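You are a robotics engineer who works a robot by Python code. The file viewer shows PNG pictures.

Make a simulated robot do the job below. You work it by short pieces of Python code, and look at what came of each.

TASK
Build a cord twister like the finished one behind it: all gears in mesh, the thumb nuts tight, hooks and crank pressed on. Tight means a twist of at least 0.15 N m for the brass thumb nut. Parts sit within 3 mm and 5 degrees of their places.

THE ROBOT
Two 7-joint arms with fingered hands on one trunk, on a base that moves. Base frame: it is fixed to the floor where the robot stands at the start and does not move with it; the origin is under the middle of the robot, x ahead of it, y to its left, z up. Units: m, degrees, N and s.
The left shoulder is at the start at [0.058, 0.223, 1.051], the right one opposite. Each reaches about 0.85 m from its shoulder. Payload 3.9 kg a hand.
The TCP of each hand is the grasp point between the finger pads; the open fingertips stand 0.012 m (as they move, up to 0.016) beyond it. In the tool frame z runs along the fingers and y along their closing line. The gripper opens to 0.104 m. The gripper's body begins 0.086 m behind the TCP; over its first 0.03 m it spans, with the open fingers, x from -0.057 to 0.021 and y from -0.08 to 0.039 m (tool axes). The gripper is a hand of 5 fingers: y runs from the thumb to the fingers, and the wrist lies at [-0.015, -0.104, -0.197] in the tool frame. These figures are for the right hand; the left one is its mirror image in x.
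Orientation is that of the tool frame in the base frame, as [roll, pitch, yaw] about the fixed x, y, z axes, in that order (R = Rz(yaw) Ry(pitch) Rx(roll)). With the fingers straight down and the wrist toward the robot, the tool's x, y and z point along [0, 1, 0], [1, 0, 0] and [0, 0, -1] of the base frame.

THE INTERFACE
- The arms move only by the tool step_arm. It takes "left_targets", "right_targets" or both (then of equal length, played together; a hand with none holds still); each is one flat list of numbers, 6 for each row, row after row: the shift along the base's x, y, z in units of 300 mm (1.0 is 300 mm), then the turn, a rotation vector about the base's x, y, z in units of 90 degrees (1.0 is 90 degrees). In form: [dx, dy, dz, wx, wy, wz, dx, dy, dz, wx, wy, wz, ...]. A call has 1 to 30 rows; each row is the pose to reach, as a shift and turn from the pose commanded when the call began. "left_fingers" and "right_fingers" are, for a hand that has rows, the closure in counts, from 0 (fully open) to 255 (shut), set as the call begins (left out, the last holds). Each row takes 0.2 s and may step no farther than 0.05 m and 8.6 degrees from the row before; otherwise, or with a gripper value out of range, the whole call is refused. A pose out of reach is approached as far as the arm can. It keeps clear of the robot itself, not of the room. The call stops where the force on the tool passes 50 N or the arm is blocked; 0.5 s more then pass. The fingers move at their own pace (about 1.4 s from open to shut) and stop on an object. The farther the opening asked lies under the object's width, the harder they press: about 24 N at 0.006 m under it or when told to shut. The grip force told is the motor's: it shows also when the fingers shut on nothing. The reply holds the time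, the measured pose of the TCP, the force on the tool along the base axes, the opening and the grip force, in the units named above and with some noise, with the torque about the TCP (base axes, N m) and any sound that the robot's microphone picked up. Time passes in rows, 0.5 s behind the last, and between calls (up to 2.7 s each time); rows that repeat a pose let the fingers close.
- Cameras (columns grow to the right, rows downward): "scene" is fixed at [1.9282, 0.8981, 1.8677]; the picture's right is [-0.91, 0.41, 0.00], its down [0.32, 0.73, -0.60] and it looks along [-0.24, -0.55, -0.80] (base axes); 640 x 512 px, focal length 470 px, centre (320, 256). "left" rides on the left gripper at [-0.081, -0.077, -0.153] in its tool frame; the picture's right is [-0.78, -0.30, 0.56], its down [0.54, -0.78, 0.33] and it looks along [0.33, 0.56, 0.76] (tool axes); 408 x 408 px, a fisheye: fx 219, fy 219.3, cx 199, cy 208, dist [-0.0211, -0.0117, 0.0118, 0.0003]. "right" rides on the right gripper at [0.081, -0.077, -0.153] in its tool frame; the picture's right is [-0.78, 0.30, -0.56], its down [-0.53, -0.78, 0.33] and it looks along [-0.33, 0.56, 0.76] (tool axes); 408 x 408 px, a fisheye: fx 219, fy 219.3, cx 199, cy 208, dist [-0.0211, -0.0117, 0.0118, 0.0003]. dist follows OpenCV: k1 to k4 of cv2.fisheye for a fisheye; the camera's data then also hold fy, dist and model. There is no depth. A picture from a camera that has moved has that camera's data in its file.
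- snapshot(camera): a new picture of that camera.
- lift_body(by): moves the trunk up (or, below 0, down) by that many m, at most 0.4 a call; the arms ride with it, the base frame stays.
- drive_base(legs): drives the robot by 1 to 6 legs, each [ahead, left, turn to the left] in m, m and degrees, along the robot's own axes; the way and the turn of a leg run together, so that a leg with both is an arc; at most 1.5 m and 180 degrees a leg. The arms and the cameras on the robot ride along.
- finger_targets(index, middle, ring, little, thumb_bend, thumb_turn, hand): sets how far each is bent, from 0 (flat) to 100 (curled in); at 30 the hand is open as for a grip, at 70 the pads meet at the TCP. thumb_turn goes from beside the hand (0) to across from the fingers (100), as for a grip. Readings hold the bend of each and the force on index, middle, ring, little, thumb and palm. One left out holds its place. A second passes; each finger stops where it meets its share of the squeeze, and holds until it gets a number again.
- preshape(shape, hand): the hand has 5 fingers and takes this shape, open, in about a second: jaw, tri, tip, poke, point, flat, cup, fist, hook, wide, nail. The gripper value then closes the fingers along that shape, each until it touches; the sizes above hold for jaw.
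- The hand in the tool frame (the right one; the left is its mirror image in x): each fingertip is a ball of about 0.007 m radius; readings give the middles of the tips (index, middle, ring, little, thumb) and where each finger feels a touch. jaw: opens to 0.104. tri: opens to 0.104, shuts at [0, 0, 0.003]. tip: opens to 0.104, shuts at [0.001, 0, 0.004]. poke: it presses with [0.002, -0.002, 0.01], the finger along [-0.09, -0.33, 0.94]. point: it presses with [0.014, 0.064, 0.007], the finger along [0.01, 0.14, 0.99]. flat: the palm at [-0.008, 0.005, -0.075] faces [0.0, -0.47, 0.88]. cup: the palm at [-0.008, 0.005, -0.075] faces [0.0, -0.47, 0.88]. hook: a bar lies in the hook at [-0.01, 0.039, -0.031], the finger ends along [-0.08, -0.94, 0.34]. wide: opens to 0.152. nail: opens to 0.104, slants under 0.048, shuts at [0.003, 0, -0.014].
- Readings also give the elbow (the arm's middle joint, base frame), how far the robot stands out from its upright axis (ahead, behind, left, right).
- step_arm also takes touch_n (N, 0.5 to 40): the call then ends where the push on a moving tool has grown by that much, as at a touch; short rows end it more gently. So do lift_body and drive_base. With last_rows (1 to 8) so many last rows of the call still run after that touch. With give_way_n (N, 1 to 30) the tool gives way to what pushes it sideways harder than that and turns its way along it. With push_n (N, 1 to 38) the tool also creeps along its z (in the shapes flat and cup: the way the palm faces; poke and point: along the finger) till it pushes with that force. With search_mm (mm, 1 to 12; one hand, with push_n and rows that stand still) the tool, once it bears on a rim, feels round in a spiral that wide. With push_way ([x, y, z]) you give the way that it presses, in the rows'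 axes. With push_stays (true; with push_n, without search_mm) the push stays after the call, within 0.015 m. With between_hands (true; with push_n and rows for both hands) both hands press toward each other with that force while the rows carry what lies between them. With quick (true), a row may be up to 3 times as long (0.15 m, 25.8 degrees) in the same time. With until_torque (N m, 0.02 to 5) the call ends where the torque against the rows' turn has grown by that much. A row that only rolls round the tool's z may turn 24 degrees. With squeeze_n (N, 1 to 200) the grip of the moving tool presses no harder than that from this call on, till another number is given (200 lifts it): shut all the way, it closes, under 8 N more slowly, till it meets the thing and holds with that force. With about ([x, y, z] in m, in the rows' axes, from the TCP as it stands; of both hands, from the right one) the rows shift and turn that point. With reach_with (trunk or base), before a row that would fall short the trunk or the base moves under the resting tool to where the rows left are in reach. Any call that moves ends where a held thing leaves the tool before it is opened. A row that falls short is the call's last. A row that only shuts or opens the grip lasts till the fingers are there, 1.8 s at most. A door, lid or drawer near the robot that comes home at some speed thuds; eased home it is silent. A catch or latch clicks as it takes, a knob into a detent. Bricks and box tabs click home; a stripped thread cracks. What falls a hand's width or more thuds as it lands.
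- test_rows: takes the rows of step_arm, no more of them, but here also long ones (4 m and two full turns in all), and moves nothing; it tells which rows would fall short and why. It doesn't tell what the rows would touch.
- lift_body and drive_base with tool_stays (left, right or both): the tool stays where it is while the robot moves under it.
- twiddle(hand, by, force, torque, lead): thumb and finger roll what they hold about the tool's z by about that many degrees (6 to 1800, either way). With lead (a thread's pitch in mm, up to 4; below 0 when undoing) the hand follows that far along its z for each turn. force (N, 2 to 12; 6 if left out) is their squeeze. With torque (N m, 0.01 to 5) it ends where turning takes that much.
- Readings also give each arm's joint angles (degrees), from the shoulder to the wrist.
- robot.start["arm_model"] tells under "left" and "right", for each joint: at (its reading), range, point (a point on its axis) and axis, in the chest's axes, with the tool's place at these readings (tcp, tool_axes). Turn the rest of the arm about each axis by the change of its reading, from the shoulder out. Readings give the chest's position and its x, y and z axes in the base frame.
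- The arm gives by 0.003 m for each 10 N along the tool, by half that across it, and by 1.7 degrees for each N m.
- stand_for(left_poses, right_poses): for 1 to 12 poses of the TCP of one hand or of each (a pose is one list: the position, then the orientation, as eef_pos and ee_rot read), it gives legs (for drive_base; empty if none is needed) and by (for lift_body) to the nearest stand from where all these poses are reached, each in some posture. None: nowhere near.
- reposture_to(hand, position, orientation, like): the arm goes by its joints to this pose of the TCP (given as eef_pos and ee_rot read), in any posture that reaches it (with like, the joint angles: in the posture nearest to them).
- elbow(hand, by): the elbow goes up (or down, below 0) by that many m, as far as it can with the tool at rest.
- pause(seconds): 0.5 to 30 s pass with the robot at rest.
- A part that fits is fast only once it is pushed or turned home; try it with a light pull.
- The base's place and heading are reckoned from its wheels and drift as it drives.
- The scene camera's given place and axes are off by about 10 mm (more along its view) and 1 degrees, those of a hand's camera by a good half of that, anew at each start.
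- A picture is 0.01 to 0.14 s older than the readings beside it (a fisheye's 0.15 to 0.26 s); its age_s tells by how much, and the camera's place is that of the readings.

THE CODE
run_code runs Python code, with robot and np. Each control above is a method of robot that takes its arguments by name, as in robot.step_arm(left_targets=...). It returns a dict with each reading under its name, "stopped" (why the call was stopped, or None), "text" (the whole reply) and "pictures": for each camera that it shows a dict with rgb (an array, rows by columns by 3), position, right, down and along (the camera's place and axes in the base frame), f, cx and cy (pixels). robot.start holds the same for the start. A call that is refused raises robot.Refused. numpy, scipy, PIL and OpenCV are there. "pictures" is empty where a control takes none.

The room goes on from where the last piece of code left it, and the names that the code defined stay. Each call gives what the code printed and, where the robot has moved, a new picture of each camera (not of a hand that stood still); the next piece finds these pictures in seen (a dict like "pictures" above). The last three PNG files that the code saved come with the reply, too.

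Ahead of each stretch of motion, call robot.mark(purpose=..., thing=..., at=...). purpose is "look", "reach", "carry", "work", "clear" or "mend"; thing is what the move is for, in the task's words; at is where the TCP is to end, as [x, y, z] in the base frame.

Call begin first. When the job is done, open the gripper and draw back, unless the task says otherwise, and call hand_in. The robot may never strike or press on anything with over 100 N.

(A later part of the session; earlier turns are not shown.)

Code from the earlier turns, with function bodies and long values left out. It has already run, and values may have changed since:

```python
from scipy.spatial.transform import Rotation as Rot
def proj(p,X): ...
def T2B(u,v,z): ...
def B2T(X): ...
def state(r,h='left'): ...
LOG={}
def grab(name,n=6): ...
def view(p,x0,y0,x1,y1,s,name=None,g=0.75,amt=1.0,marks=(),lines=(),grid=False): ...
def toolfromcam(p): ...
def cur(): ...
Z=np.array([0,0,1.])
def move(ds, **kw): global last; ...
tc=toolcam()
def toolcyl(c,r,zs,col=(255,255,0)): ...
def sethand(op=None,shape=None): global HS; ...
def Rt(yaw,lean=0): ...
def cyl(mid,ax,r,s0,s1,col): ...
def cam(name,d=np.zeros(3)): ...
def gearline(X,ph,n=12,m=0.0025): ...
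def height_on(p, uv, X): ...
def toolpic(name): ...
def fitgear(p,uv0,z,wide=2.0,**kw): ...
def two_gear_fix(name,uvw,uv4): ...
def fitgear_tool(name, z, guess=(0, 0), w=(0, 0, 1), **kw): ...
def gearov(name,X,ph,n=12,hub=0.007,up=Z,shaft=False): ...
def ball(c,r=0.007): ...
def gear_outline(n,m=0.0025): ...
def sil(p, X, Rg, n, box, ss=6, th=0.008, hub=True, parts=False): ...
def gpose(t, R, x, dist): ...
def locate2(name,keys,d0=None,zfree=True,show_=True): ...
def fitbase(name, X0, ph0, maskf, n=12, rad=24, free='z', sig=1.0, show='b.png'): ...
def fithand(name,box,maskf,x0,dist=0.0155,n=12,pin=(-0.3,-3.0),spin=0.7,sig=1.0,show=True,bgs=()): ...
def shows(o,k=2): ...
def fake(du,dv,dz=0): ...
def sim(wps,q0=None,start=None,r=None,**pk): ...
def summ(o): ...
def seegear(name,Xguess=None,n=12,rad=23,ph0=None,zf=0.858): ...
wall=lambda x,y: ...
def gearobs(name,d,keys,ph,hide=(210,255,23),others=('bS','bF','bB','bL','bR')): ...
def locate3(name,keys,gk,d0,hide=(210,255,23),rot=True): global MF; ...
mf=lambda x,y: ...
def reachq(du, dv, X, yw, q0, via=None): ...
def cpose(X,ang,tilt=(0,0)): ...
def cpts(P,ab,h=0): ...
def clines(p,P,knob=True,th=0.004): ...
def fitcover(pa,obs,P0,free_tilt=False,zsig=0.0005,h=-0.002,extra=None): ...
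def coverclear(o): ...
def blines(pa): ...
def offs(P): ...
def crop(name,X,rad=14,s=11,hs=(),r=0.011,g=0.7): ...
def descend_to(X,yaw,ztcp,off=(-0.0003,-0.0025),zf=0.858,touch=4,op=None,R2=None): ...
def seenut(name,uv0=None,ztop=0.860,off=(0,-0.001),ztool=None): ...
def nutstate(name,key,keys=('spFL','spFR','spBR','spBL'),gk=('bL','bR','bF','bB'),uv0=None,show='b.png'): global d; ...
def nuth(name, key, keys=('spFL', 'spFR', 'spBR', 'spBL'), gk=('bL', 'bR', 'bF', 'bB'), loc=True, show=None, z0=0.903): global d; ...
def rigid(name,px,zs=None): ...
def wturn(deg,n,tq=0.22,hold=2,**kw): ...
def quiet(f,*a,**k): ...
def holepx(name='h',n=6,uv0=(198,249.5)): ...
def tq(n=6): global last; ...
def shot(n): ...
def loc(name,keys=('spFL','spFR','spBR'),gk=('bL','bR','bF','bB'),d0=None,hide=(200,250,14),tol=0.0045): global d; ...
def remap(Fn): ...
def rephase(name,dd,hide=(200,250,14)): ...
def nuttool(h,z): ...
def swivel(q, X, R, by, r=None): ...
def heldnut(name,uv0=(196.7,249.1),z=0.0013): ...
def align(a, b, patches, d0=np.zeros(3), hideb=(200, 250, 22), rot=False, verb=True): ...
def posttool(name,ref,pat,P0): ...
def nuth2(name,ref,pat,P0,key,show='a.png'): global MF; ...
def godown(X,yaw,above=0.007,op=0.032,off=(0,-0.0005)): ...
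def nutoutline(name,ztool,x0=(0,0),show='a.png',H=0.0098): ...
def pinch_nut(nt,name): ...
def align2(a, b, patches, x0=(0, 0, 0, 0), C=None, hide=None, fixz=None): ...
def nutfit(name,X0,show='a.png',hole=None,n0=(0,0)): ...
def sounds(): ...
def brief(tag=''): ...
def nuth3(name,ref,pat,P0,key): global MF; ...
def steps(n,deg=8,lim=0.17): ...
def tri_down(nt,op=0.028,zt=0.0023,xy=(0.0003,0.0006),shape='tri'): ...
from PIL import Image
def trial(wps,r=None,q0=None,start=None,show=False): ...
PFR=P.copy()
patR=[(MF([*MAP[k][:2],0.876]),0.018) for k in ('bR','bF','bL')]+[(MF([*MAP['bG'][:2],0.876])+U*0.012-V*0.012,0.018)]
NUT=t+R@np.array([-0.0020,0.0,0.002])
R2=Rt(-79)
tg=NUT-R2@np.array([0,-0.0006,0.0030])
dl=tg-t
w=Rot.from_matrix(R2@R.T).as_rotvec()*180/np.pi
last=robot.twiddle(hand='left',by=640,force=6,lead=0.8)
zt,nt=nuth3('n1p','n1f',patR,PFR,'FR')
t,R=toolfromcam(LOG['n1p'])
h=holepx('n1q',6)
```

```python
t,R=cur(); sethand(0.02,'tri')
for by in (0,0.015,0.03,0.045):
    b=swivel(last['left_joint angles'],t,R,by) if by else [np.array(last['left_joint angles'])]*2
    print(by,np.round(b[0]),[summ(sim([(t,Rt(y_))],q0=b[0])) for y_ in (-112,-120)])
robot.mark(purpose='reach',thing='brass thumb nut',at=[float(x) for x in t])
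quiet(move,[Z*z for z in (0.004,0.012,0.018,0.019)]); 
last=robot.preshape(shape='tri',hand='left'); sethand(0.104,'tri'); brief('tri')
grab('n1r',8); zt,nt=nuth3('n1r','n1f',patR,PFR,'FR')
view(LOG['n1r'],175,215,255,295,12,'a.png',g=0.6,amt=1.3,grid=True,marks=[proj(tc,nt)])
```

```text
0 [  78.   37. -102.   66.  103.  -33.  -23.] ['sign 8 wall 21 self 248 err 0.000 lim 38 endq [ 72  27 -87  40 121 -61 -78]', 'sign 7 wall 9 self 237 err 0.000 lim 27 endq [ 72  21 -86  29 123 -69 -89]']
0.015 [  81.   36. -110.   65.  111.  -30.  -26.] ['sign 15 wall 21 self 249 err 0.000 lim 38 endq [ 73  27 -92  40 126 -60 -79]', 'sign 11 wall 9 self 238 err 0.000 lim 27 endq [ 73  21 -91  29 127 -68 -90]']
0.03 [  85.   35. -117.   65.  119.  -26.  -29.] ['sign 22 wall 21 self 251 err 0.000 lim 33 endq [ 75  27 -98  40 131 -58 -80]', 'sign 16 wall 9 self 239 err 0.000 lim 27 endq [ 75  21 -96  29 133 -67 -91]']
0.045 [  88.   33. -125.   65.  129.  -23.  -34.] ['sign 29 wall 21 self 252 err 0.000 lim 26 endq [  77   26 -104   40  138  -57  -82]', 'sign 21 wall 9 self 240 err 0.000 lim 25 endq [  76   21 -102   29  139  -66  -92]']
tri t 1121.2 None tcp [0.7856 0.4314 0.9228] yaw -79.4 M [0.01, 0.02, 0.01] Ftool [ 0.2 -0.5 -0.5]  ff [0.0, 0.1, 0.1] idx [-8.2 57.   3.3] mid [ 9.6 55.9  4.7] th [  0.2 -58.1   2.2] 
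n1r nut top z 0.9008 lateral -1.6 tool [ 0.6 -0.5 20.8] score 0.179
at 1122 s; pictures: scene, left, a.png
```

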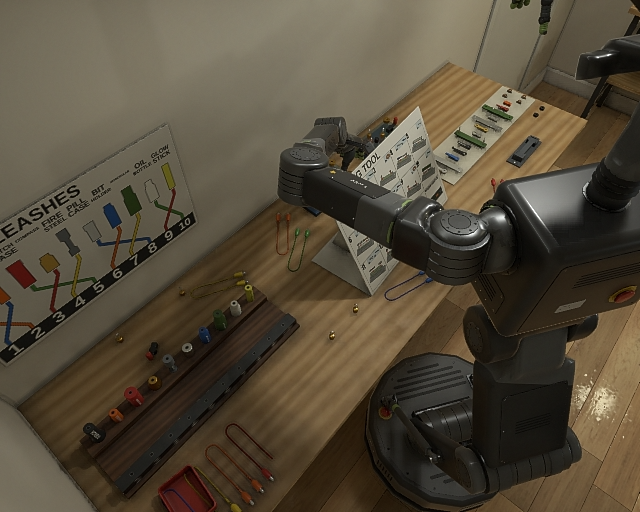

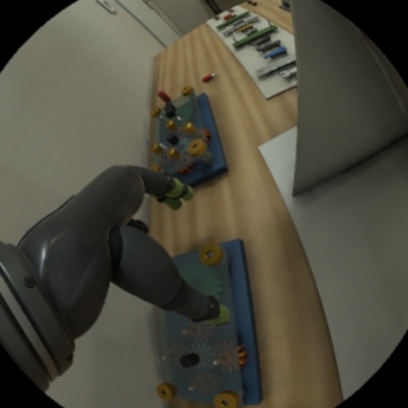

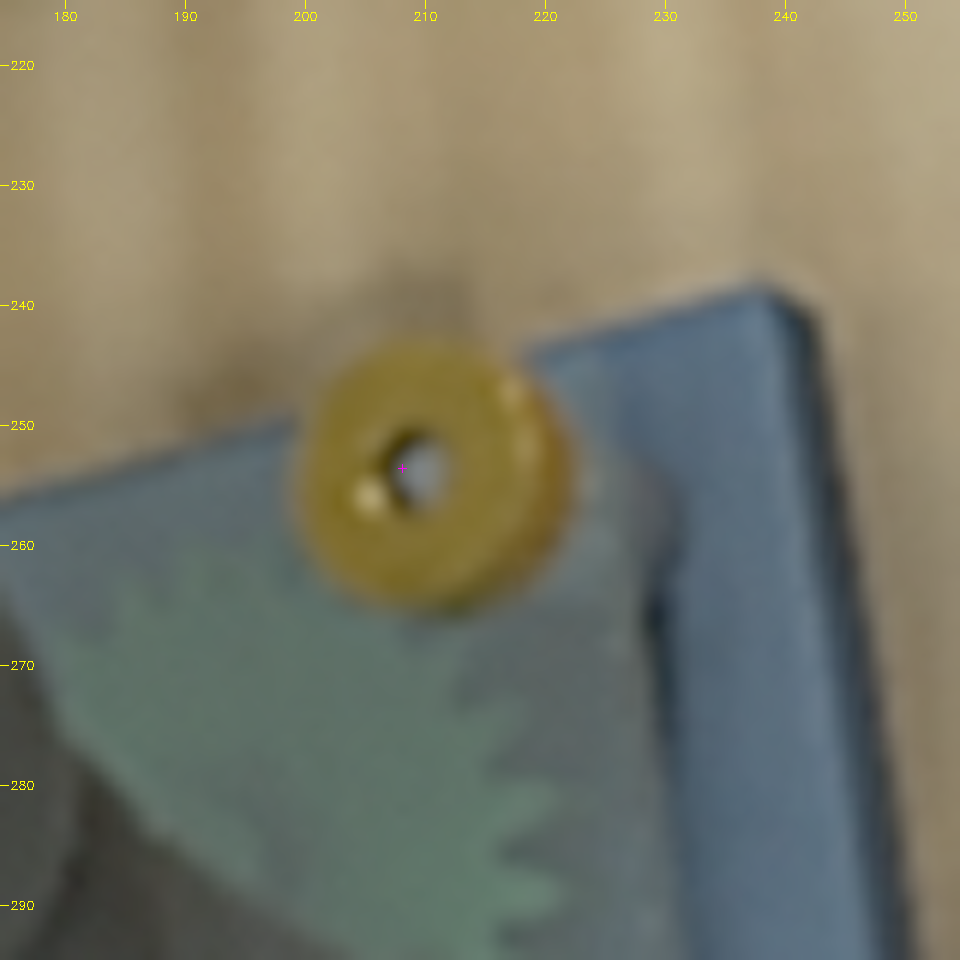

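```python
last=robot.elbow(hand='left',by=0.04); state(last)
grab('n1s',8); zt,nt=nuth3('n1s','n1f',patR,PFR,'FR')
tri_down(nt+np.array([-0.0004,-0.0003,0.0003]),op=0.028,zt=0.002,xy=(0.001,0.0004))
grab('n1t',8); zt,nt=nuth3('n1t','n1f',patR,PFR,'FR'); h=holepx('n1u',6); print(h, np.round(nuttool(h,nt[2])*1e3,1)); state(last)
view(LOG['n1t'],170,215,250,295,12,'a.png',g=0.6,amt=1.3,grid=True)
```

```text
t 1122.5 stopped None | tcp [0.7859 0.432  0.9238] yaw -79.4 tilt 0.22 elbow [1.127 0.299 1.268] q [89.5, 34.8, -121.6, 68.3, 121.7, -25.5, -28.2] clear sign 16 wall 63 chest z 1.2803
   F(u,v,z) [-0.6  0.3 -0.9] M [0.02, 0.04, 0.02] open 0.1013 grip 0.0 ff [0.0, 0.1, 0.0, 0.0, 0.0, 0.0] bend [31.0, 30.0, 95.0, 96.0, 30.0, 97.0]
n1s nut top z 0.9018 lateral -2.9 tool [ 1.9 -0.4 22.5] score 0.187
down t 1125.8 None tcp [0.7872 0.4307 0.9025] yaw -79.4 M [0.01, -0.01, -0.01] Ftool [ 0.2 -0.2  0.8]  ff [0.0, 0.0, 0.0] idx [-8.4 21.   3.7] mid [ 8.  20.9  4.5] th [ -0.3 -22.5   3. ] 
n1t nut top z 0.9005 lateral -1.8 tool [0.7 1.2 2.7] score 0.189
[197.6269 248.7208] [-0.3  0.2  2.7]
t 1125.8 stopped None | tcp [0.7872 0.4307 0.9025] yaw -79.4 tilt 0.10 elbow [1.123 0.296 1.257] q [87.2, 34.1, -121.6, 66.4, 123.4, -24.2, -30.9] clear sign 26 wall 64 chest z 1.2798
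   F(u,v,z) [ 0.2  0.2 -0.8] M [0.01, -0.01, -0.01] open 0.0276 grip 0.1 ff [0.0, 0.0, 0.0, 0.0, 0.0, 0.0] bend [59.0, 59.0, 95.0, 96.0, 59.0, 100.0]
    ["left joints allow a turn about the tool's z of: [40.0, 0.0]"]
at 1126 s; pictures: scene, left, a.png
```

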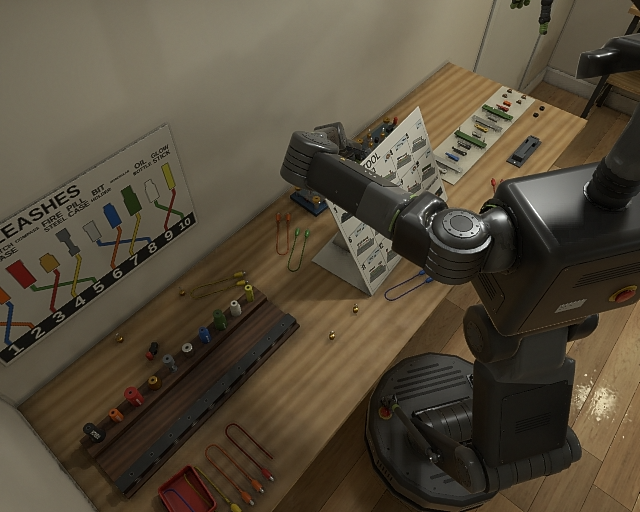

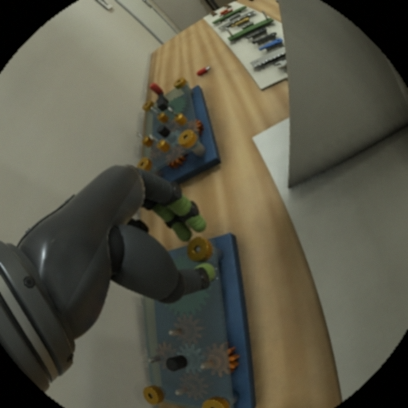

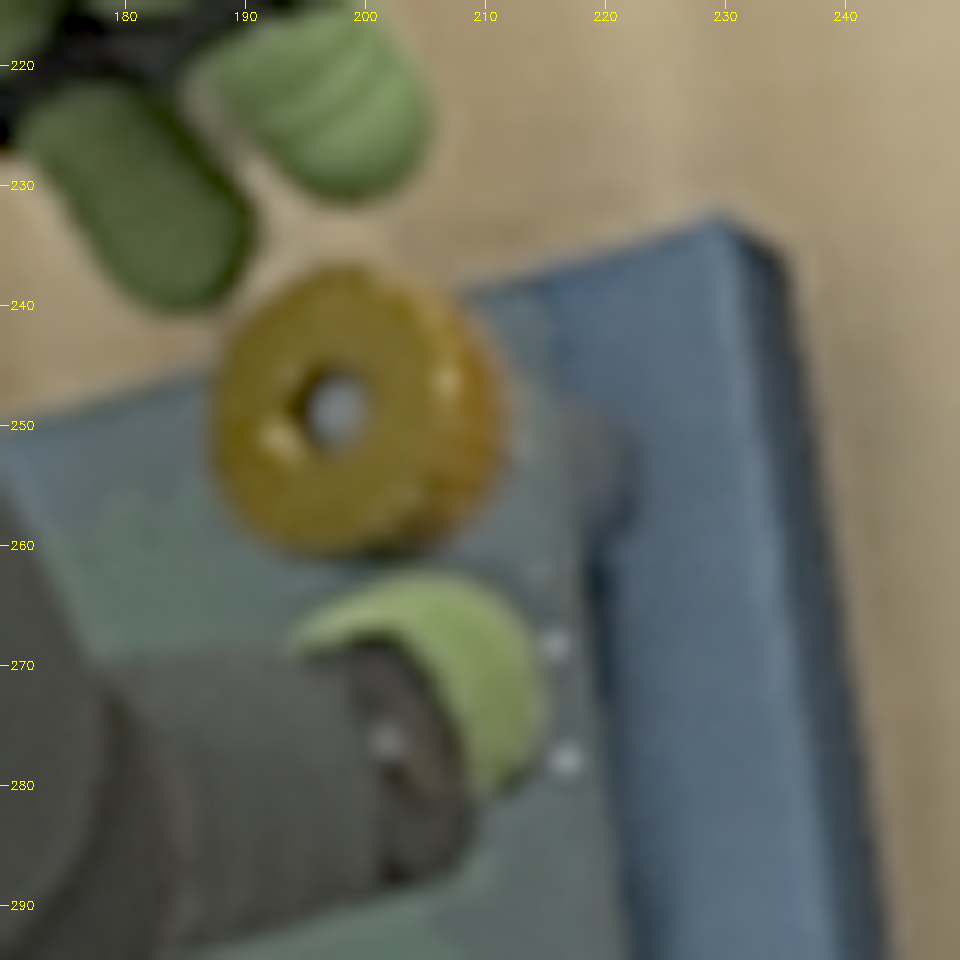

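```python
t,R=cur(); robot.mark(purpose='work',thing='brass thumb nut',at=[float(x) for x in t])
quiet(move,[np.zeros(3)]*2,left_fingers=255,squeeze_n=15); brief('shut'); print(last['left_opening'],last['left_grasp_force'])
if last['left_opening']>0.010 and np.abs(last['left_wrist_force']).max()<5:
    quiet(move,[np.r_[0,0,0,0,0,-a] for a in (2,5,8,11,14)],until_torque=0.19); brief('turn'); print(last['left_opening'],last['left_grasp_force']); m1=tq(2)
```

```text
shut t 1127.0 None tcp [0.7854 0.4292 0.9018] yaw -79.5 M [-0.03, -0.05, -0.02] Ftool [-2.5  0.4 -0.7] [-0.5  0.1 -1.7] ff [2.1, 2.7, 4.3] idx [-8.1  6.5  3.3] mid [7.4 9.8 3.1] th [ -2.  -12.9   2.8]  [[-0.0055, 0.0058, 0.0035], [0.0077, 0.008, 0.0036], -, -, [-0.0002, -0.01, 0.0032]]
0.0078 11.1
at 1127 s; pictures: scene, left
```

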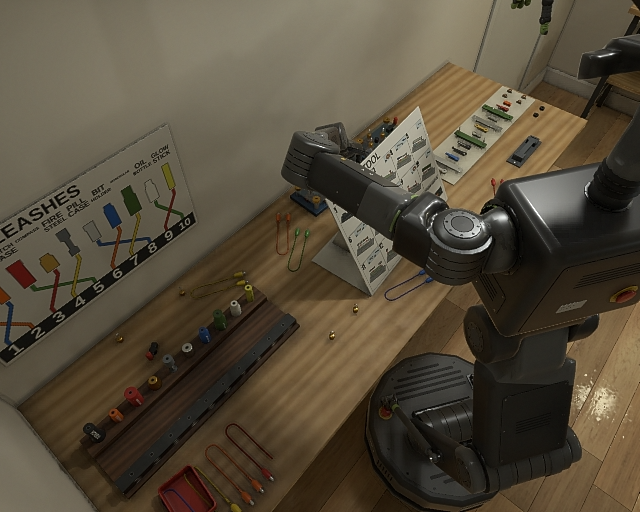

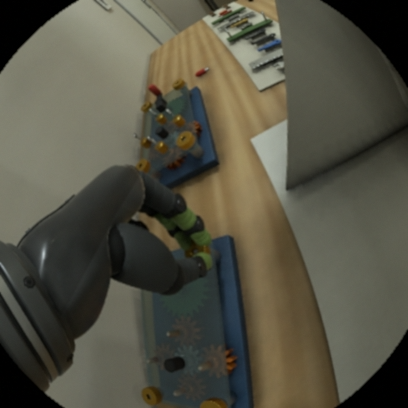

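```python
m=tq(1); brief('p'); print(last['left_opening'],last['left_grasp_force'])
grab('n1v',6); view(LOG['n1v'],170,215,250,295,12,'a.png',g=0.6,amt=1.3,grid=True)
```

```text
Mz [0.] mean 0.000 F [-6.9 -1.2 -3.8] ff [ 4.6  8.4 12.7]
p t 1127.8 None tcp [0.7844 0.4258 0.9021] yaw -79.7 M [0.25, 0.27, 0.0] Ftool [-9.9  0.6 -4.4] [-6.9 -1.2 -3.8] ff [4.6, 8.4, 12.7] idx [-6.8  2.   1.8] mid [9.4 9.6 4.3] th [-5.3 -5.7  1. ]  [[-0.0036, 0.003, 0.0088], [0.0077, 0.0088, 0.0043], -, -, [-0.0024, -0.0082, 0.0073]]
0.0046 14.9
at 1128 s; pictures: scene, a.png
```

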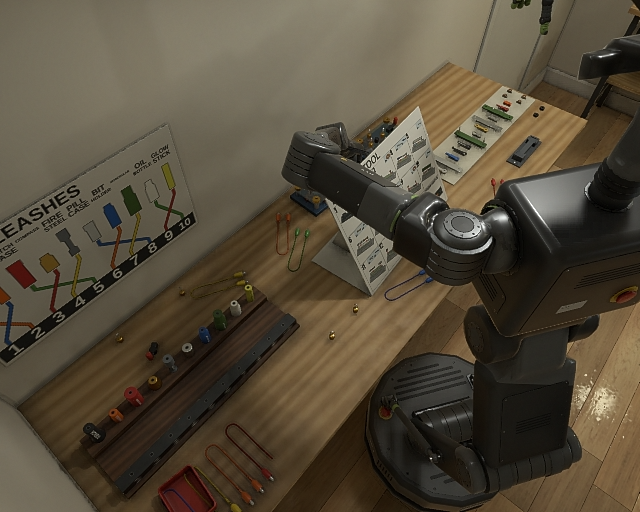

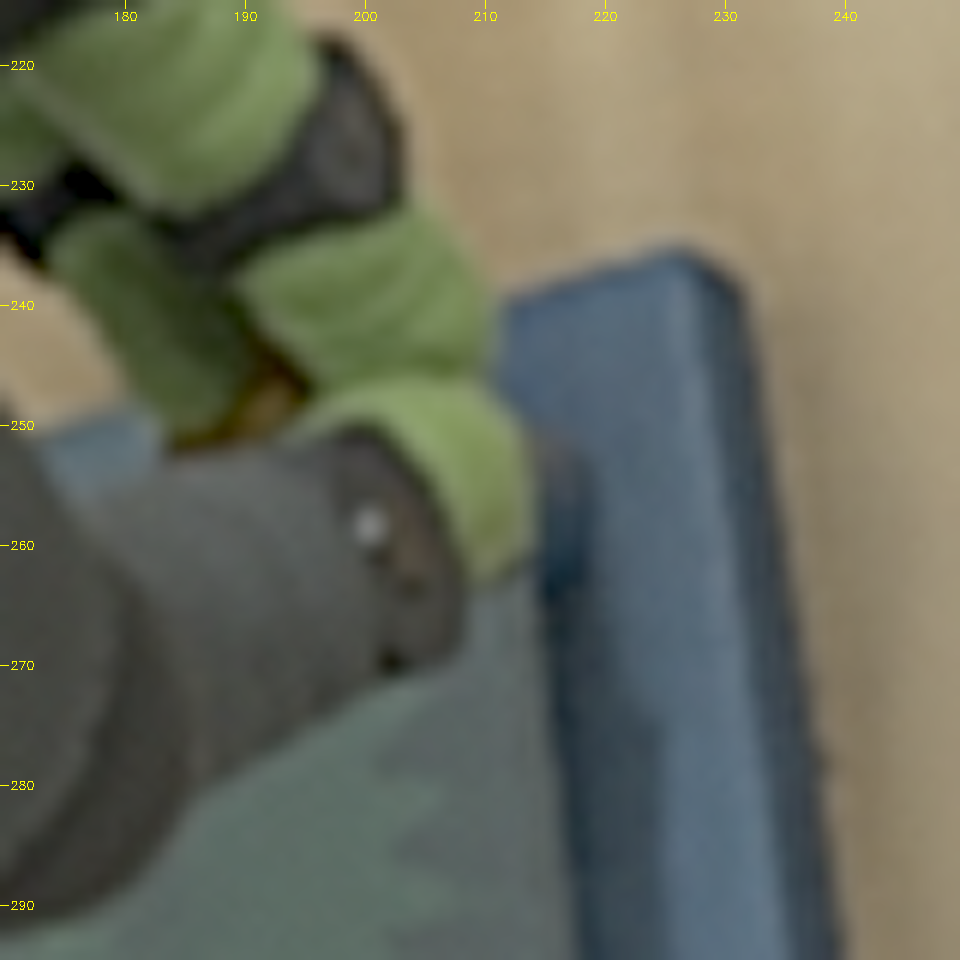

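```python
t,R=cur(); robot.mark(purpose='mend',thing='brass thumb nut',at=[float(x) for x in T2B(0.7872,0.4307,0.904)])
ex=R[:,0]*[1,1,0]
quiet(move,[-ex*0.003,-ex*0.004+Z*0.0005,-ex*0.003+Z*0.001,-ex*0.001+Z*0.0015,Z*0.0015,Z*0.0015],op=0.03); brief('open'); state(last)
grab('n1w',8); zt,nt=nuth3('n1w','n1f',patR,PFR,'FR'); h=holepx('n1x',6); print(h, np.round(nuttool(h,nt[2])*1e3,1))
t,R=toolfromcam(LOG['n1w']); print(B2T(t),B2T(t+R@nt))
view(LOG['n1w'],170,215,250,295,12,'a.png',g=0.6,amt=1.3,grid=True)
```

```text
open t 1129.4 None tcp [0.7871 0.4318 0.9032] yaw -79.4 M [0.0, 0.03, -0.02] Ftool [ 0.3 -0.4  0. ]  ff [0.1, 0.1, 0.0] idx [-8.  23.   4.2] mid [ 9.  22.7  3.7] th [ -0.3 -23.9   3.2] 
t 1129.4 stopped None | tcp [0.7871 0.4318 0.9032] yaw -79.4 tilt 0.22 elbow [1.12  0.298 1.255] q [87.2, 34.1, -121.4, 66.5, 123.1, -24.4, -30.7] clear sign 26 wall 63 chest z 1.28
   F(u,v,z) [0.4 0.3 0. ] M [0.0, 0.03, -0.02] open 0.0309 grip 0.1 ff [0.1, 0.1, 0.1, 0.0, 0.0, 0.0] bend [58.0, 58.0, 95.0, 96.0, 58.0, 100.0]
    ["left joints allow a turn about the tool's z of: [40.0, 0.0]"]
n1w nut top z 0.9019 lateral -2.2 tool [0.8 0.9 3.4] score 0.192
[198.047  249.6016] [-0.  -0.3  3.4]
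[0.7872 0.4317 0.9034] [0.7865 0.4327 0.9   ]
at 1129 s; pictures: scene, left, a.png
```

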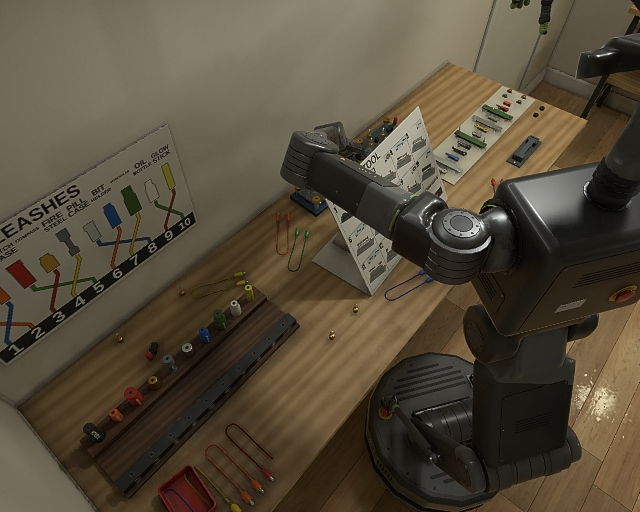

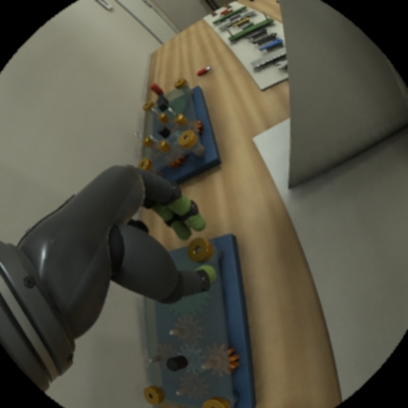

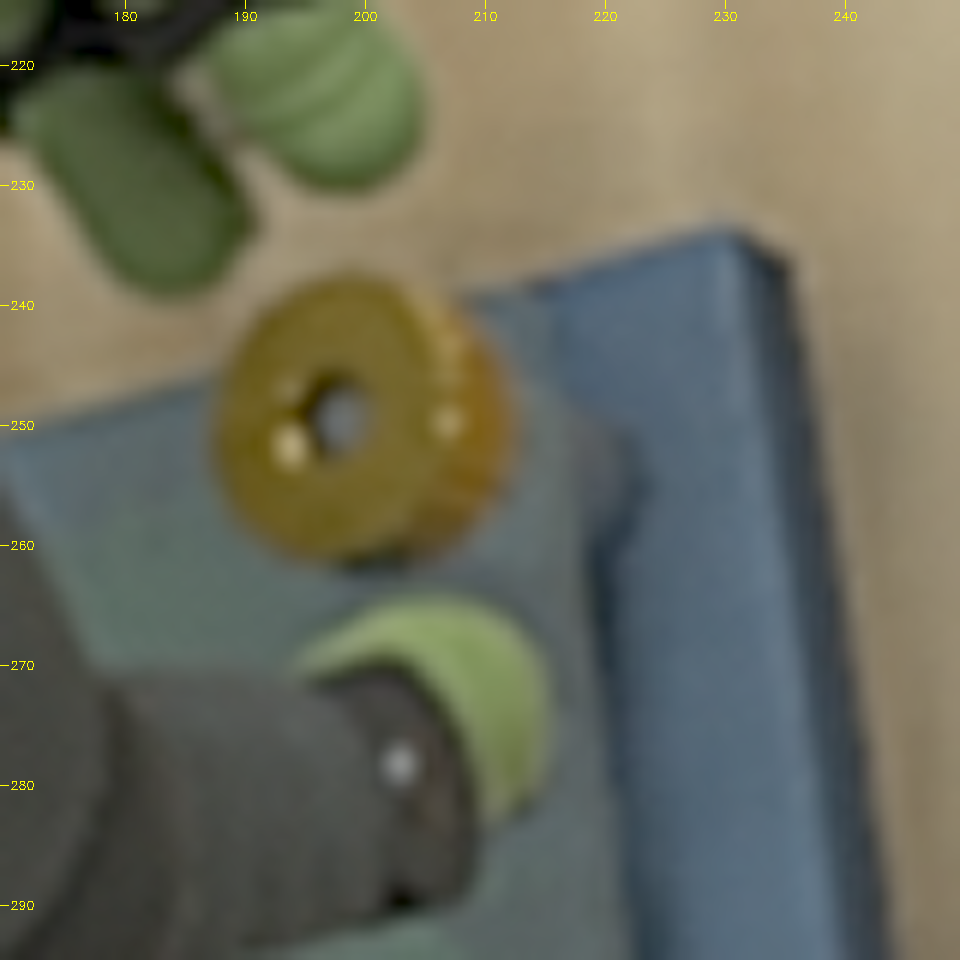

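```python
t,R=cur(); robot.mark(purpose='work',thing='brass thumb nut',at=[float(x) for x in t])
quiet(move,[np.r_[0,0,-0.0003,0,0,2],np.r_[0,0,-0.0005,0,0,4]]+[np.r_[0,0,-0.0005,0,0,4]]*4,left_fingers=255,squeeze_n=6); brief('shut'); print(last['left_opening'],last['left_grasp_force'])
```

```text
shut t 1131.1 None tcp [0.7866 0.4322 0.9032] yaw -75.2 M [-0.02, 0.04, 0.11] Ftool [-1.2 -2.9 -5.6] [ 0.4 -0.1 -1.1] ff [1.3, 1.3, 2.0] idx [-9.6  8.8  3.9] mid [ 8.7 11.2  3. ] th [  0.6 -13.3   2.5]  [[-0.0065, 0.0077, 0.0043], [0.005, 0.0085, 0.0092], -, -, [0.0, -0.0099, 0.0028]]
0.0088 4.5
at 1131 s; pictures: scene, left
```

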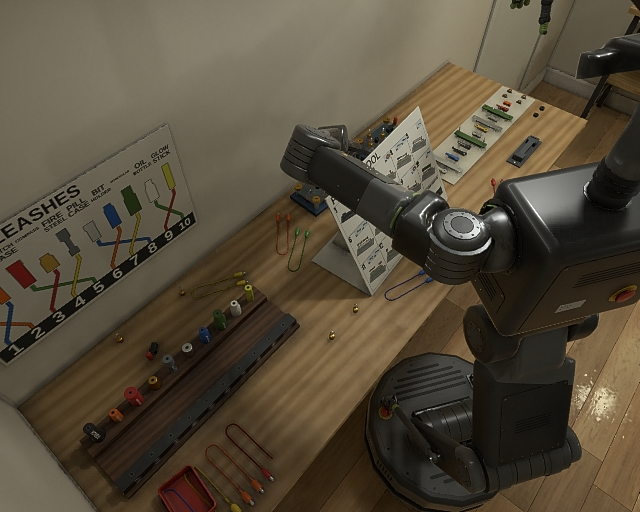

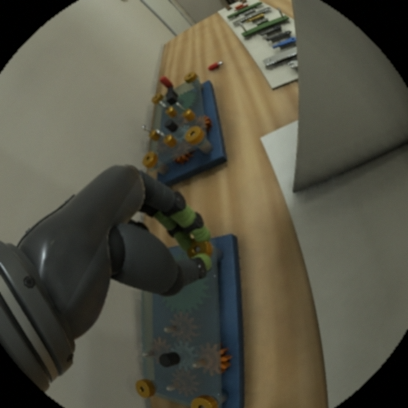

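```python
grab('n1y',6); q=LOG['n1y']; a=view(q,170,215,230,285,9,None,g=0.6,amt=1.3,grid=True,lines=[ball(q['tips'][i]) for i in (0,1,4)]+toolcyl((0.0004,0.0003),0.0104,(0.003,)))
for i in range(2):
    last=robot.pause(seconds=0.5); brief('p'); print(last['left_opening'],last['left_grasp_force'])
grab('n1z',6); q=LOG['n1z']; b=view(q,170,215,230,285,9,None,g=0.6,amt=1.3,grid=True)
Image.fromarray(np.hstack([a,b])).save('a.png')
```

```text
p t 1131.6 None tcp [0.7866 0.432  0.9028] yaw -75.2 M [0.02, -0.02, 0.04] Ftool [-0.7 -1.3  0.7] [-0.5 -0.7 -0.1] ff [2.3, 2.1, 3.5] idx [-9.4  8.   4.6] mid [ 8.1 10.2  3. ] th [ -1.5 -11.7   1.3]  [[-0.0067, 0.0066, 0.0044], [0.0046, 0.0089, 0.0067], -, -, [-0.0013, -0.01, 0.0023]]
0.0084 5.3
p t 1132.1 None tcp [0.7867 0.4322 0.9032] yaw -75.2 M [0.04, 0.01, -0.02] Ftool [-1.3 -1.1  0.3] [-0.8 -1.2 -1.1] ff [3.2, 1.6, 5.2] idx [-9.4  8.   4.6] mid [8.7 9.2 3.2] th [  0.2 -11.6   3.1]  [[-0.0079, 0.0075, 0.0044], [0.0061, 0.0082, 0.0059], -, -, [0.0001, -0.0098, 0.0032]]
0.0059 5.5
at 1132 s; pictures: scene, left, a.png
```

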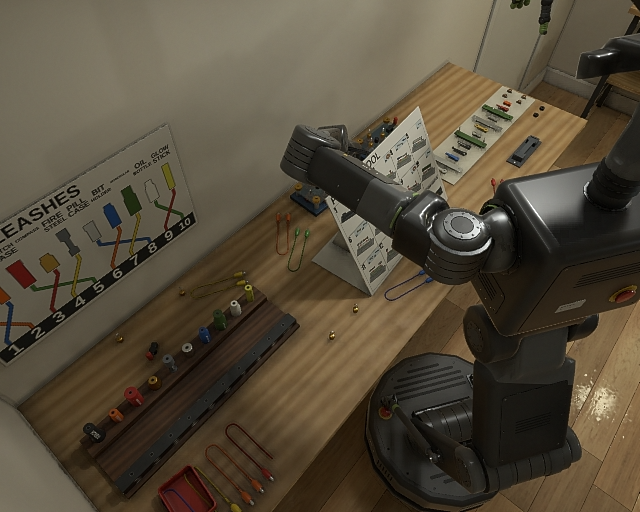

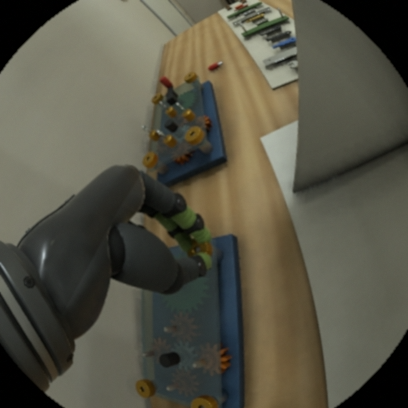

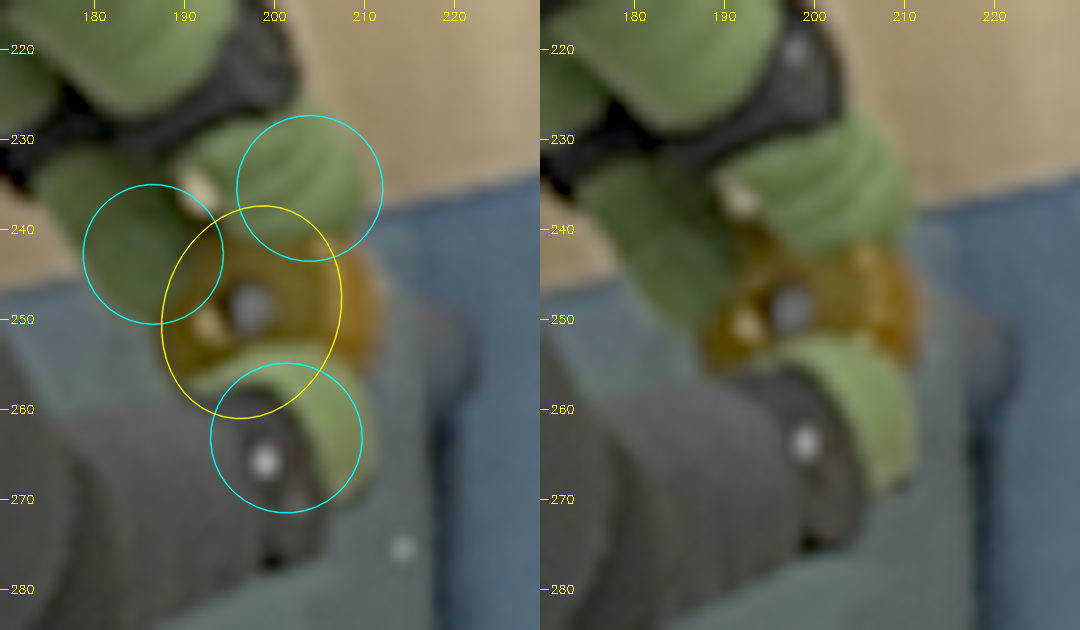

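```python
quiet(move,[np.r_[0,0,0,0,0,-a] for a in (2,5,8,11,14)],until_torque=0.19); brief('turn'); print(last['left_opening'],last['left_grasp_force']); m1=tq(2); brief('')
```

```text
turn t 1134.3 None tcp [0.787  0.4321 0.9037] yaw -89.1 M [0.02, -0.02, 0.0] Ftool [ 0.9  1.2 -1.4]  ff [3.0, 2.9, 3.6] idx [-9.2  7.8  5.3] mid [7.8 8.6 4.1] th [  0.2 -11.6   3.1]  [[-0.0077, 0.0069, 0.0052], [0.0071, 0.008, 0.0047], -, -, [-0.0004, -0.0088, 0.0032]]
0.0042 3.9
Mz [0.04 0.  ] mean 0.020 F [ 0.7 -0.6 -5.4] ff [3.6 2.6 3.6]
 t 1135.5 None tcp [0.787  0.4321 0.9034] yaw -89.1 M [0.06, -0.04, 0.0] Ftool [ 0.2  1.6 -1.6] [ 1.  -0.6 -6.7] ff [4.0, 3.4, 4.3] idx [-9.4  8.   4.1] mid [8.7 9.4 4.2] th [  0.5 -11.    3.6]  [[-0.0075, 0.0057, 0.0036], [0.0051, 0.0083, 0.0051], -, -, [0.0001, -0.0095, 0.0025]]
at 1136 s; pictures: scene, left
```

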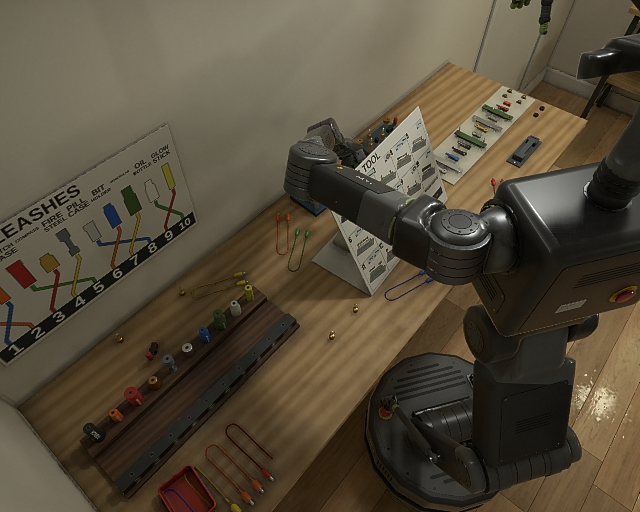

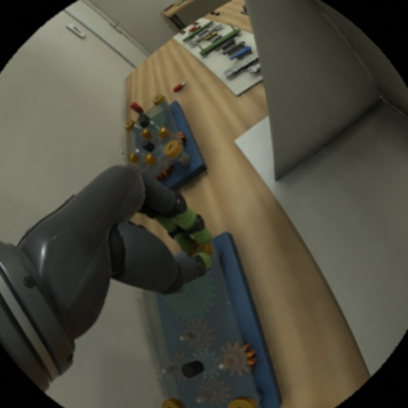

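```python
quiet(move,[np.r_[0,0,0,0,0,-a] for a in (3,7,11,15,19,23,26)],until_torque=0.19); brief('turn'); print(last['left_opening'],last['left_grasp_force']); m1=tq(2); brief(''); state(last)
grab('n2a',6); q=LOG['n2a']; view(q,170,215,230,285,12,'a.png',g=0.6,amt=1.3,grid=True)
```

```text
turn t 1137.4 None tcp [0.7868 0.4322 0.9035] yaw -115.1 M [-0.02, -0.1, 0.03] Ftool [ 2.  -1.4 -2.5]  ff [2.7, 4.0, 5.7] idx [-9.8  6.3  3.6] mid [9.2 8.  3.1] th [  0.5 -11.    3.6]  [[-0.0091, 0.0058, 0.0038], [0.0068, 0.007, 0.0043], -, -, [0.0002, -0.0099, 0.0024]]
0.0046 5.6
Mz [0.05 0.06] mean 0.055 F [ 1.3 -0.7 -6.4] ff [1.6 2.8 2.6]
 t 1138.5 None tcp [0.7868 0.4319 0.9034] yaw -115.2 M [0.19, -0.01, 0.06] Ftool [  0.8  -3.2 -14. ] [ 1.4 -0.9 -6.3] ff [0.0, 0.0, 0.1] idx [-9.8  6.3  3.6] mid [8.5 8.6 4.1] th [  0.5 -11.    3.6] 
t 1138.5 stopped None | tcp [0.7868 0.4319 0.9034] yaw -115.2 tilt 0.20 elbow [1.074 0.283 1.203] q [76.0, 25.5, -99.6, 37.8, 134.2, -60.7, -84.2] clear sign 24 wall 15 chest z 1.2785
   F(u,v,z) [ 2.6  2.1 14. ] M [0.19, -0.01, 0.06] open 0.0043 grip 6.3 ff [0.0, 0.0, 0.0, 0.1, 0.1, 0.0] bend [69.0, 69.0, 100.0, 100.0, 67.0, 100.0]
    ['left_mean force: [0.76, -1.5, 6.32]']
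at 1138 s; pictures: scene, left, a.png
```

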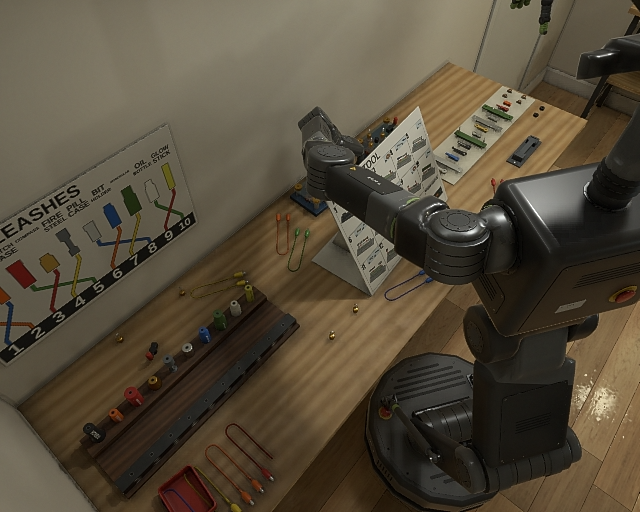

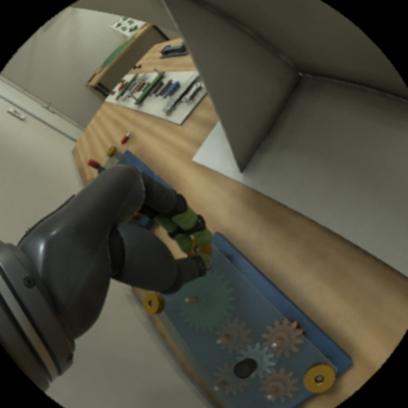

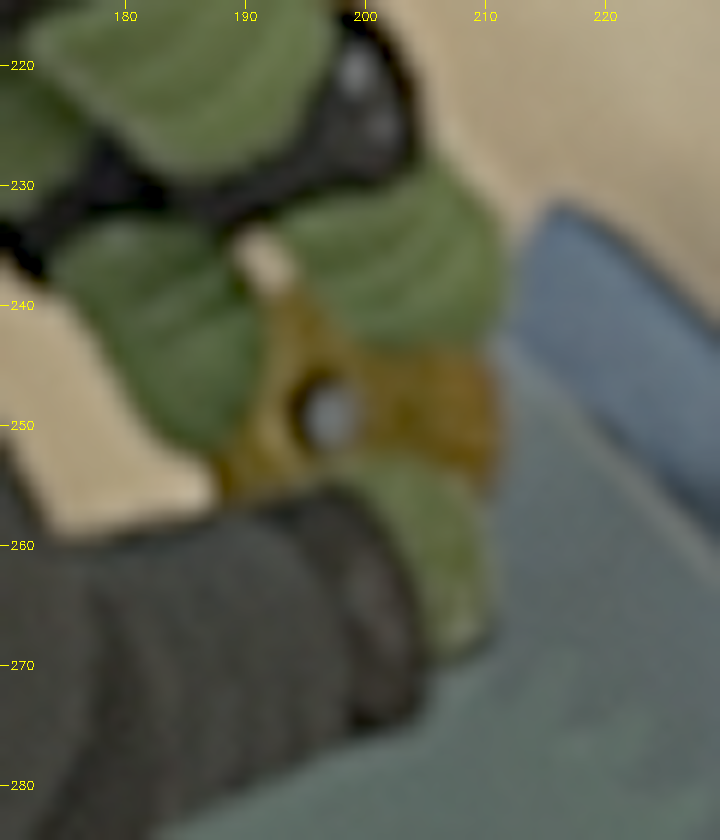

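```python
t,R=cur(); robot.mark(purpose='work',thing='brass thumb nut',at=[float(x) for x in t+Z*0.001])
quiet(move,[np.r_[0,0,z,0,0,a] for z,a in ((0,0),(0.0003,0),(0.0008,2),(0.0012,9),(0.0012,17),(0.0012,25),(0.0012,33),(0.0012,38),(0.0012,39),(0.0012,39))],op=0.029); brief('back'); state(last)
grab('n2b_',8); zt,nt=nuth3('n2b_','n1f',patR,PFR,'FR'); h=holepx('n2c_',6); print(h, np.round(nuttool(h,nt[2])*1e3,1))
t,R=toolfromcam(LOG['n2b_']); print(B2T(t),B2T(t+R@nt))
Image.fromarray(np.hstack([view(LOG[k],180,228,222,272,9,None,g=0.6,amt=1.5,grid=True) for k in ('n1p','n1w','n2b_')])).save('a.png')
```

```text
back t 1142.2 None tcp [0.7868 0.4326 0.903 ] yaw -76.2 M [0.02, -0.01, 0.02] Ftool [ 0.5 -0.  -1.5]  ff [0.0, 0.1, 0.0] idx [-9.5 21.1  4.4] mid [ 8.5 21.9  4.6] th [  0.2 -22.1   2.8] 
t 1142.2 stopped None | tcp [0.7868 0.4326 0.903 ] yaw -76.2 tilt 0.22 elbow [1.122 0.3   1.259] q [88.1, 34.1, -123.2, 68.2, 117.5, -21.9, -21.8] clear sign 23 wall 63 chest z 1.2788
   F(u,v,z) [0.1 0.5 1.5] M [0.02, -0.01, 0.02] open 0.028 grip 0.1 ff [0.0, 0.1, 0.0, 0.0, 0.0, 0.0] bend [59.0, 59.0, 95.0, 96.0, 59.0, 100.0]
    ["left joints allow a turn about the tool's z of: [50.0, 0.0]"]
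n2b_ nut top z 0.9008 lateral -2.7 tool [1.2 1.6 3.9] score 0.205
[197.7979 248.714 ] [0.2 0.8 3.9]
[0.7888 0.4312 0.902 ] [0.7875 0.4327 0.8981]
at 1142 s; pictures: scene, left, a.png
```

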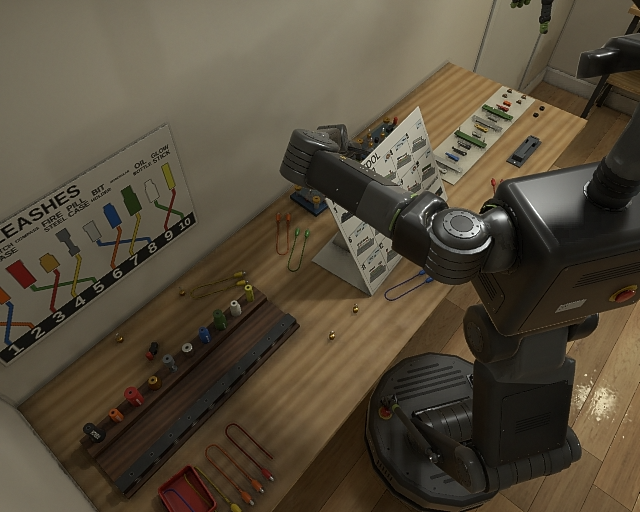

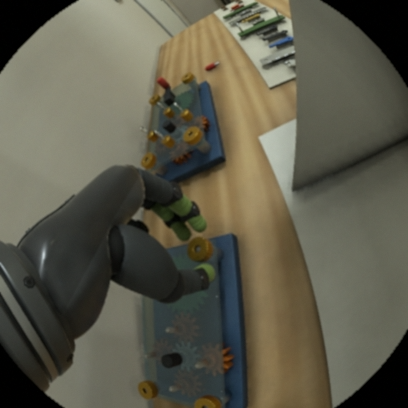

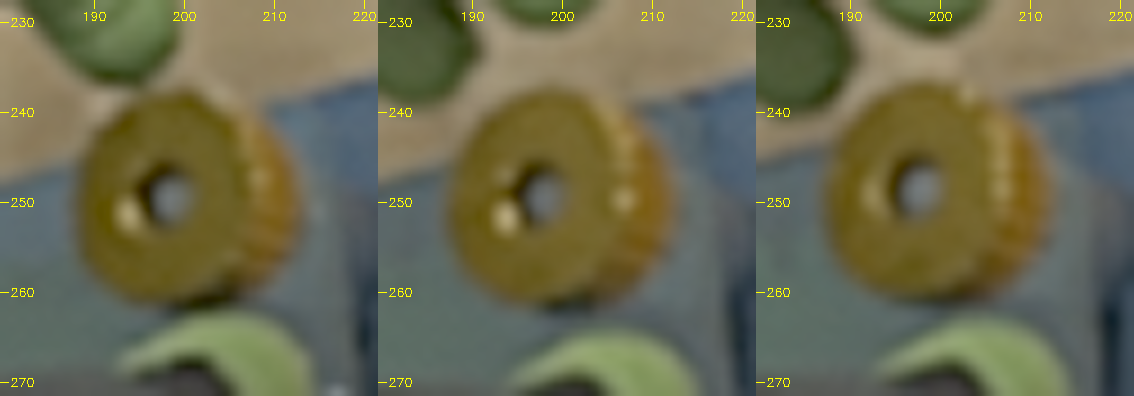

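```python
t,R=cur(); s_=R@np.array([0.0002,0.0006,-0.0008])
quiet(move,[s_,s_,s_,s_],left_fingers=255,squeeze_n=4); brief('shut'); print(last['left_opening'],last['left_grasp_force'])
m=tq(1); brief('p'); print(last['left_opening'],last['left_grasp_force'])
```

```text
shut t 1143.6 None tcp [0.7857 0.4326 0.9037] yaw -76.2 M [-0.2, -0.19, 0.2] Ftool [  1.1  -7.7 -14.9] [ 0.1 -0.5 -1.6] ff [0.0, 0.1, 0.0] idx [-9.1  9.8  4.6] mid [9.5 8.7 3. ] th [  0.  -12.9   3.5] 
0.008 4.7
Mz [0.] mean 0.000 F [ 0.4 -0.7 -0.4] ff [2.1 0.9 3.4]
p t 1144.1 None tcp [0.7853 0.4324 0.9038] yaw -76.2 M [0.02, 0.0, 0.0] Ftool [-0.7 -1.2  0. ] [ 0.4 -0.7 -0.4] ff [2.1, 0.9, 3.4] idx [-8.9  8.6  3.9] mid [9.  7.9 3.5] th [ -0.5 -13.    3.7]  [[-0.0065, 0.0073, 0.0042], [0.0061, 0.0071, 0.0071], -, -, [-0.0003, -0.01, 0.0034]]
0.0069 3.9
at 1144 s; pictures: scene, left
```

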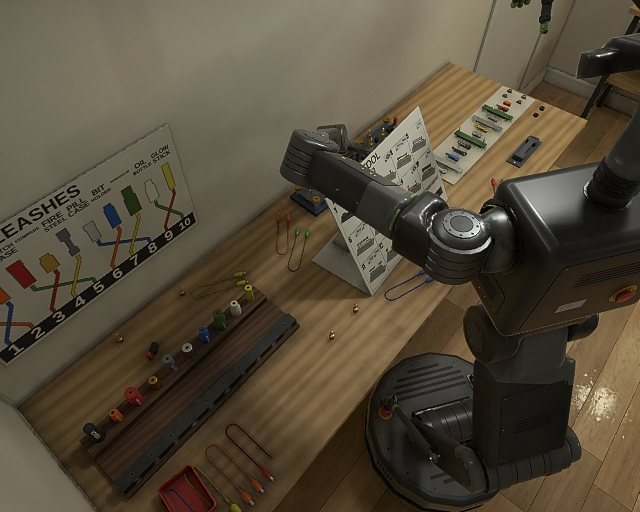

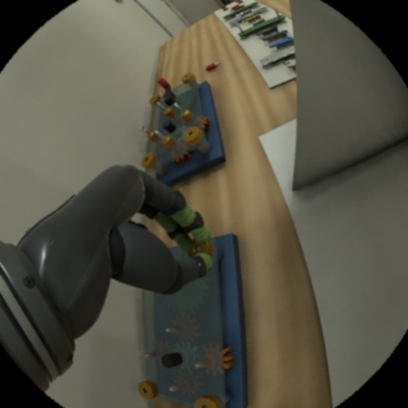

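```python
for k in range(2):
    quiet(move,[np.r_[0,0,0,0,0,-a] for a in (3,7,11,15,19,20)],until_torque=0.19,**(dict(left_fingers=255,squeeze_n=6) if k==0 else {})); brief('turn'); print(last['left_opening'],last['left_grasp_force']); m1=tq(2)
    if last['stopped'] or m1>0.07: break
```

```text
turn t 1145.8 None tcp [0.7865 0.4333 0.9031] yaw -96.1 M [0.07, 0.01, -0.02] Ftool [ 3.1 -0.7  0.3]  ff [3.3, 2.0, 5.1] idx [-9.5  9.9  3.8] mid [10.6  4.6  3.1] th [  0.3 -11.5   3.1]  [[-0.0085, 0.0077, 0.0049], [0.0056, 0.0035, 0.0097], -, -, [0.0014, -0.0101, 0.0031]]
0.0042 5.7
Mz [-0.01  0.  ] mean -0.005 F [ 3.5 -0.8 -0.3] ff [4.2 3.6 6.3]
turn t 1148.3 None tcp [0.7867 0.4339 0.9038] yaw -116.3 M [-0.07, 0.04, 0.04] Ftool [ 5.2 -0.5 -0.6]  ff [5.0, 8.7, 5.3] idx [-11.8  10.3   4.7] mid [10.3  3.4  2.8] th [ -0.3 -11.2   2.3]  [[-0.0105, 0.0085, 0.0049], [0.0069, 0.0038, 0.008], -, -, [0.0003, -0.0092, 0.0032]]
0.0038 5.4
Mz [ 0.01 -0.02] mean -0.005 F [ 3.6 -2.8 -2.5] ff [5.4 5.  5.6]
at 1150 s; pictures: scene, left
```

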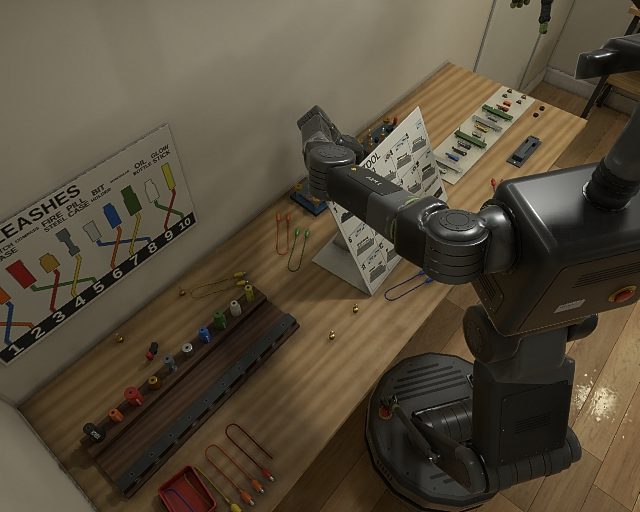

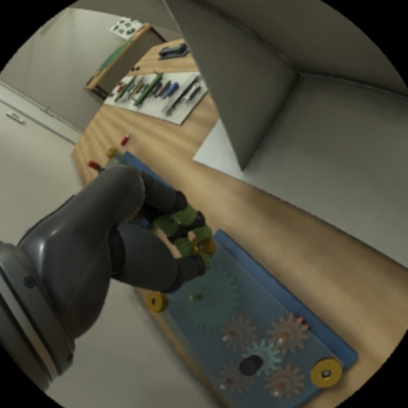

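```python
t,R=cur(); robot.mark(purpose='mend',thing='brass thumb nut',at=[float(x) for x in t+Z*0.001])
quiet(move,[np.r_[0,0,z,0,0,a] for z,a in ((0,0),(0.0003,0),(0.002,2),(0.008,9),(0.014,17),(0.018,24),(0.019,28),(0.019,28))],op=0.03); brief('back')
last=robot.preshape(shape='tip',hand='left'); sethand(0.104,'tip'); brief('tip'); state(last)
grab('n2d_',8); zt,nt=nuth3('n2d_','n1f',patR,PFR,'FR')
t,R=toolfromcam(LOG['n2d_']); print(B2T(t),B2T(t+R@nt))
view(LOG['n2d_'],175,215,255,295,12,'a.png',g=0.6,amt=1.3,grid=True,marks=[proj(tc,nt)])
```

```text
back t 1154.2 None tcp [0.7872 0.4319 0.9243] yaw -88.1 M [0.02, 0.01, -0.02] Ftool [0.3 0.  1. ]  ff [0.1, 0.0, 0.0] idx [-8.7 22.1  4. ] mid [ 8.9 22.1  4.3] th [  0.  -22.4   3.2] 
tip t 1155.1 None tcp [0.7873 0.4319 0.9241] yaw -88.1 M [-0.03, -0.01, 0.01] Ftool [0.1 0.4 0.3]  ff [0.0, 0.1, 0.1] idx [-2.2 58.8  1.7] mid [  8.7  -2.9 -42.8] th [ -0.4 -57.5   2.2] 
t 1155.1 stopped None | tcp [0.7873 0.4319 0.9241] yaw -88.1 tilt 0.10 elbow [1.133 0.294 1.239] q [82.9, 36.0, -108.7, 63.4, 121.4, -35.4, -42.4] clear sign 27 wall 61 chest z 1.2793
   F(u,v,z) [-0.4  0.1 -0.3] M [-0.03, -0.01, 0.01] open 0.103 grip 0.0 ff [0.0, 0.1, 0.0, 0.0, 0.1, 0.0] bend [30.0, 90.0, 95.0, 96.0, 31.0, 98.0]
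n2d_ nut top z 0.8999 lateral -0.7 tool [-0.8  0.3 21.5] score 0.178
[0.7875 0.4316 0.9228] [0.7872 0.4308 0.9013]
at 1155 s; pictures: scene, left, a.png
```

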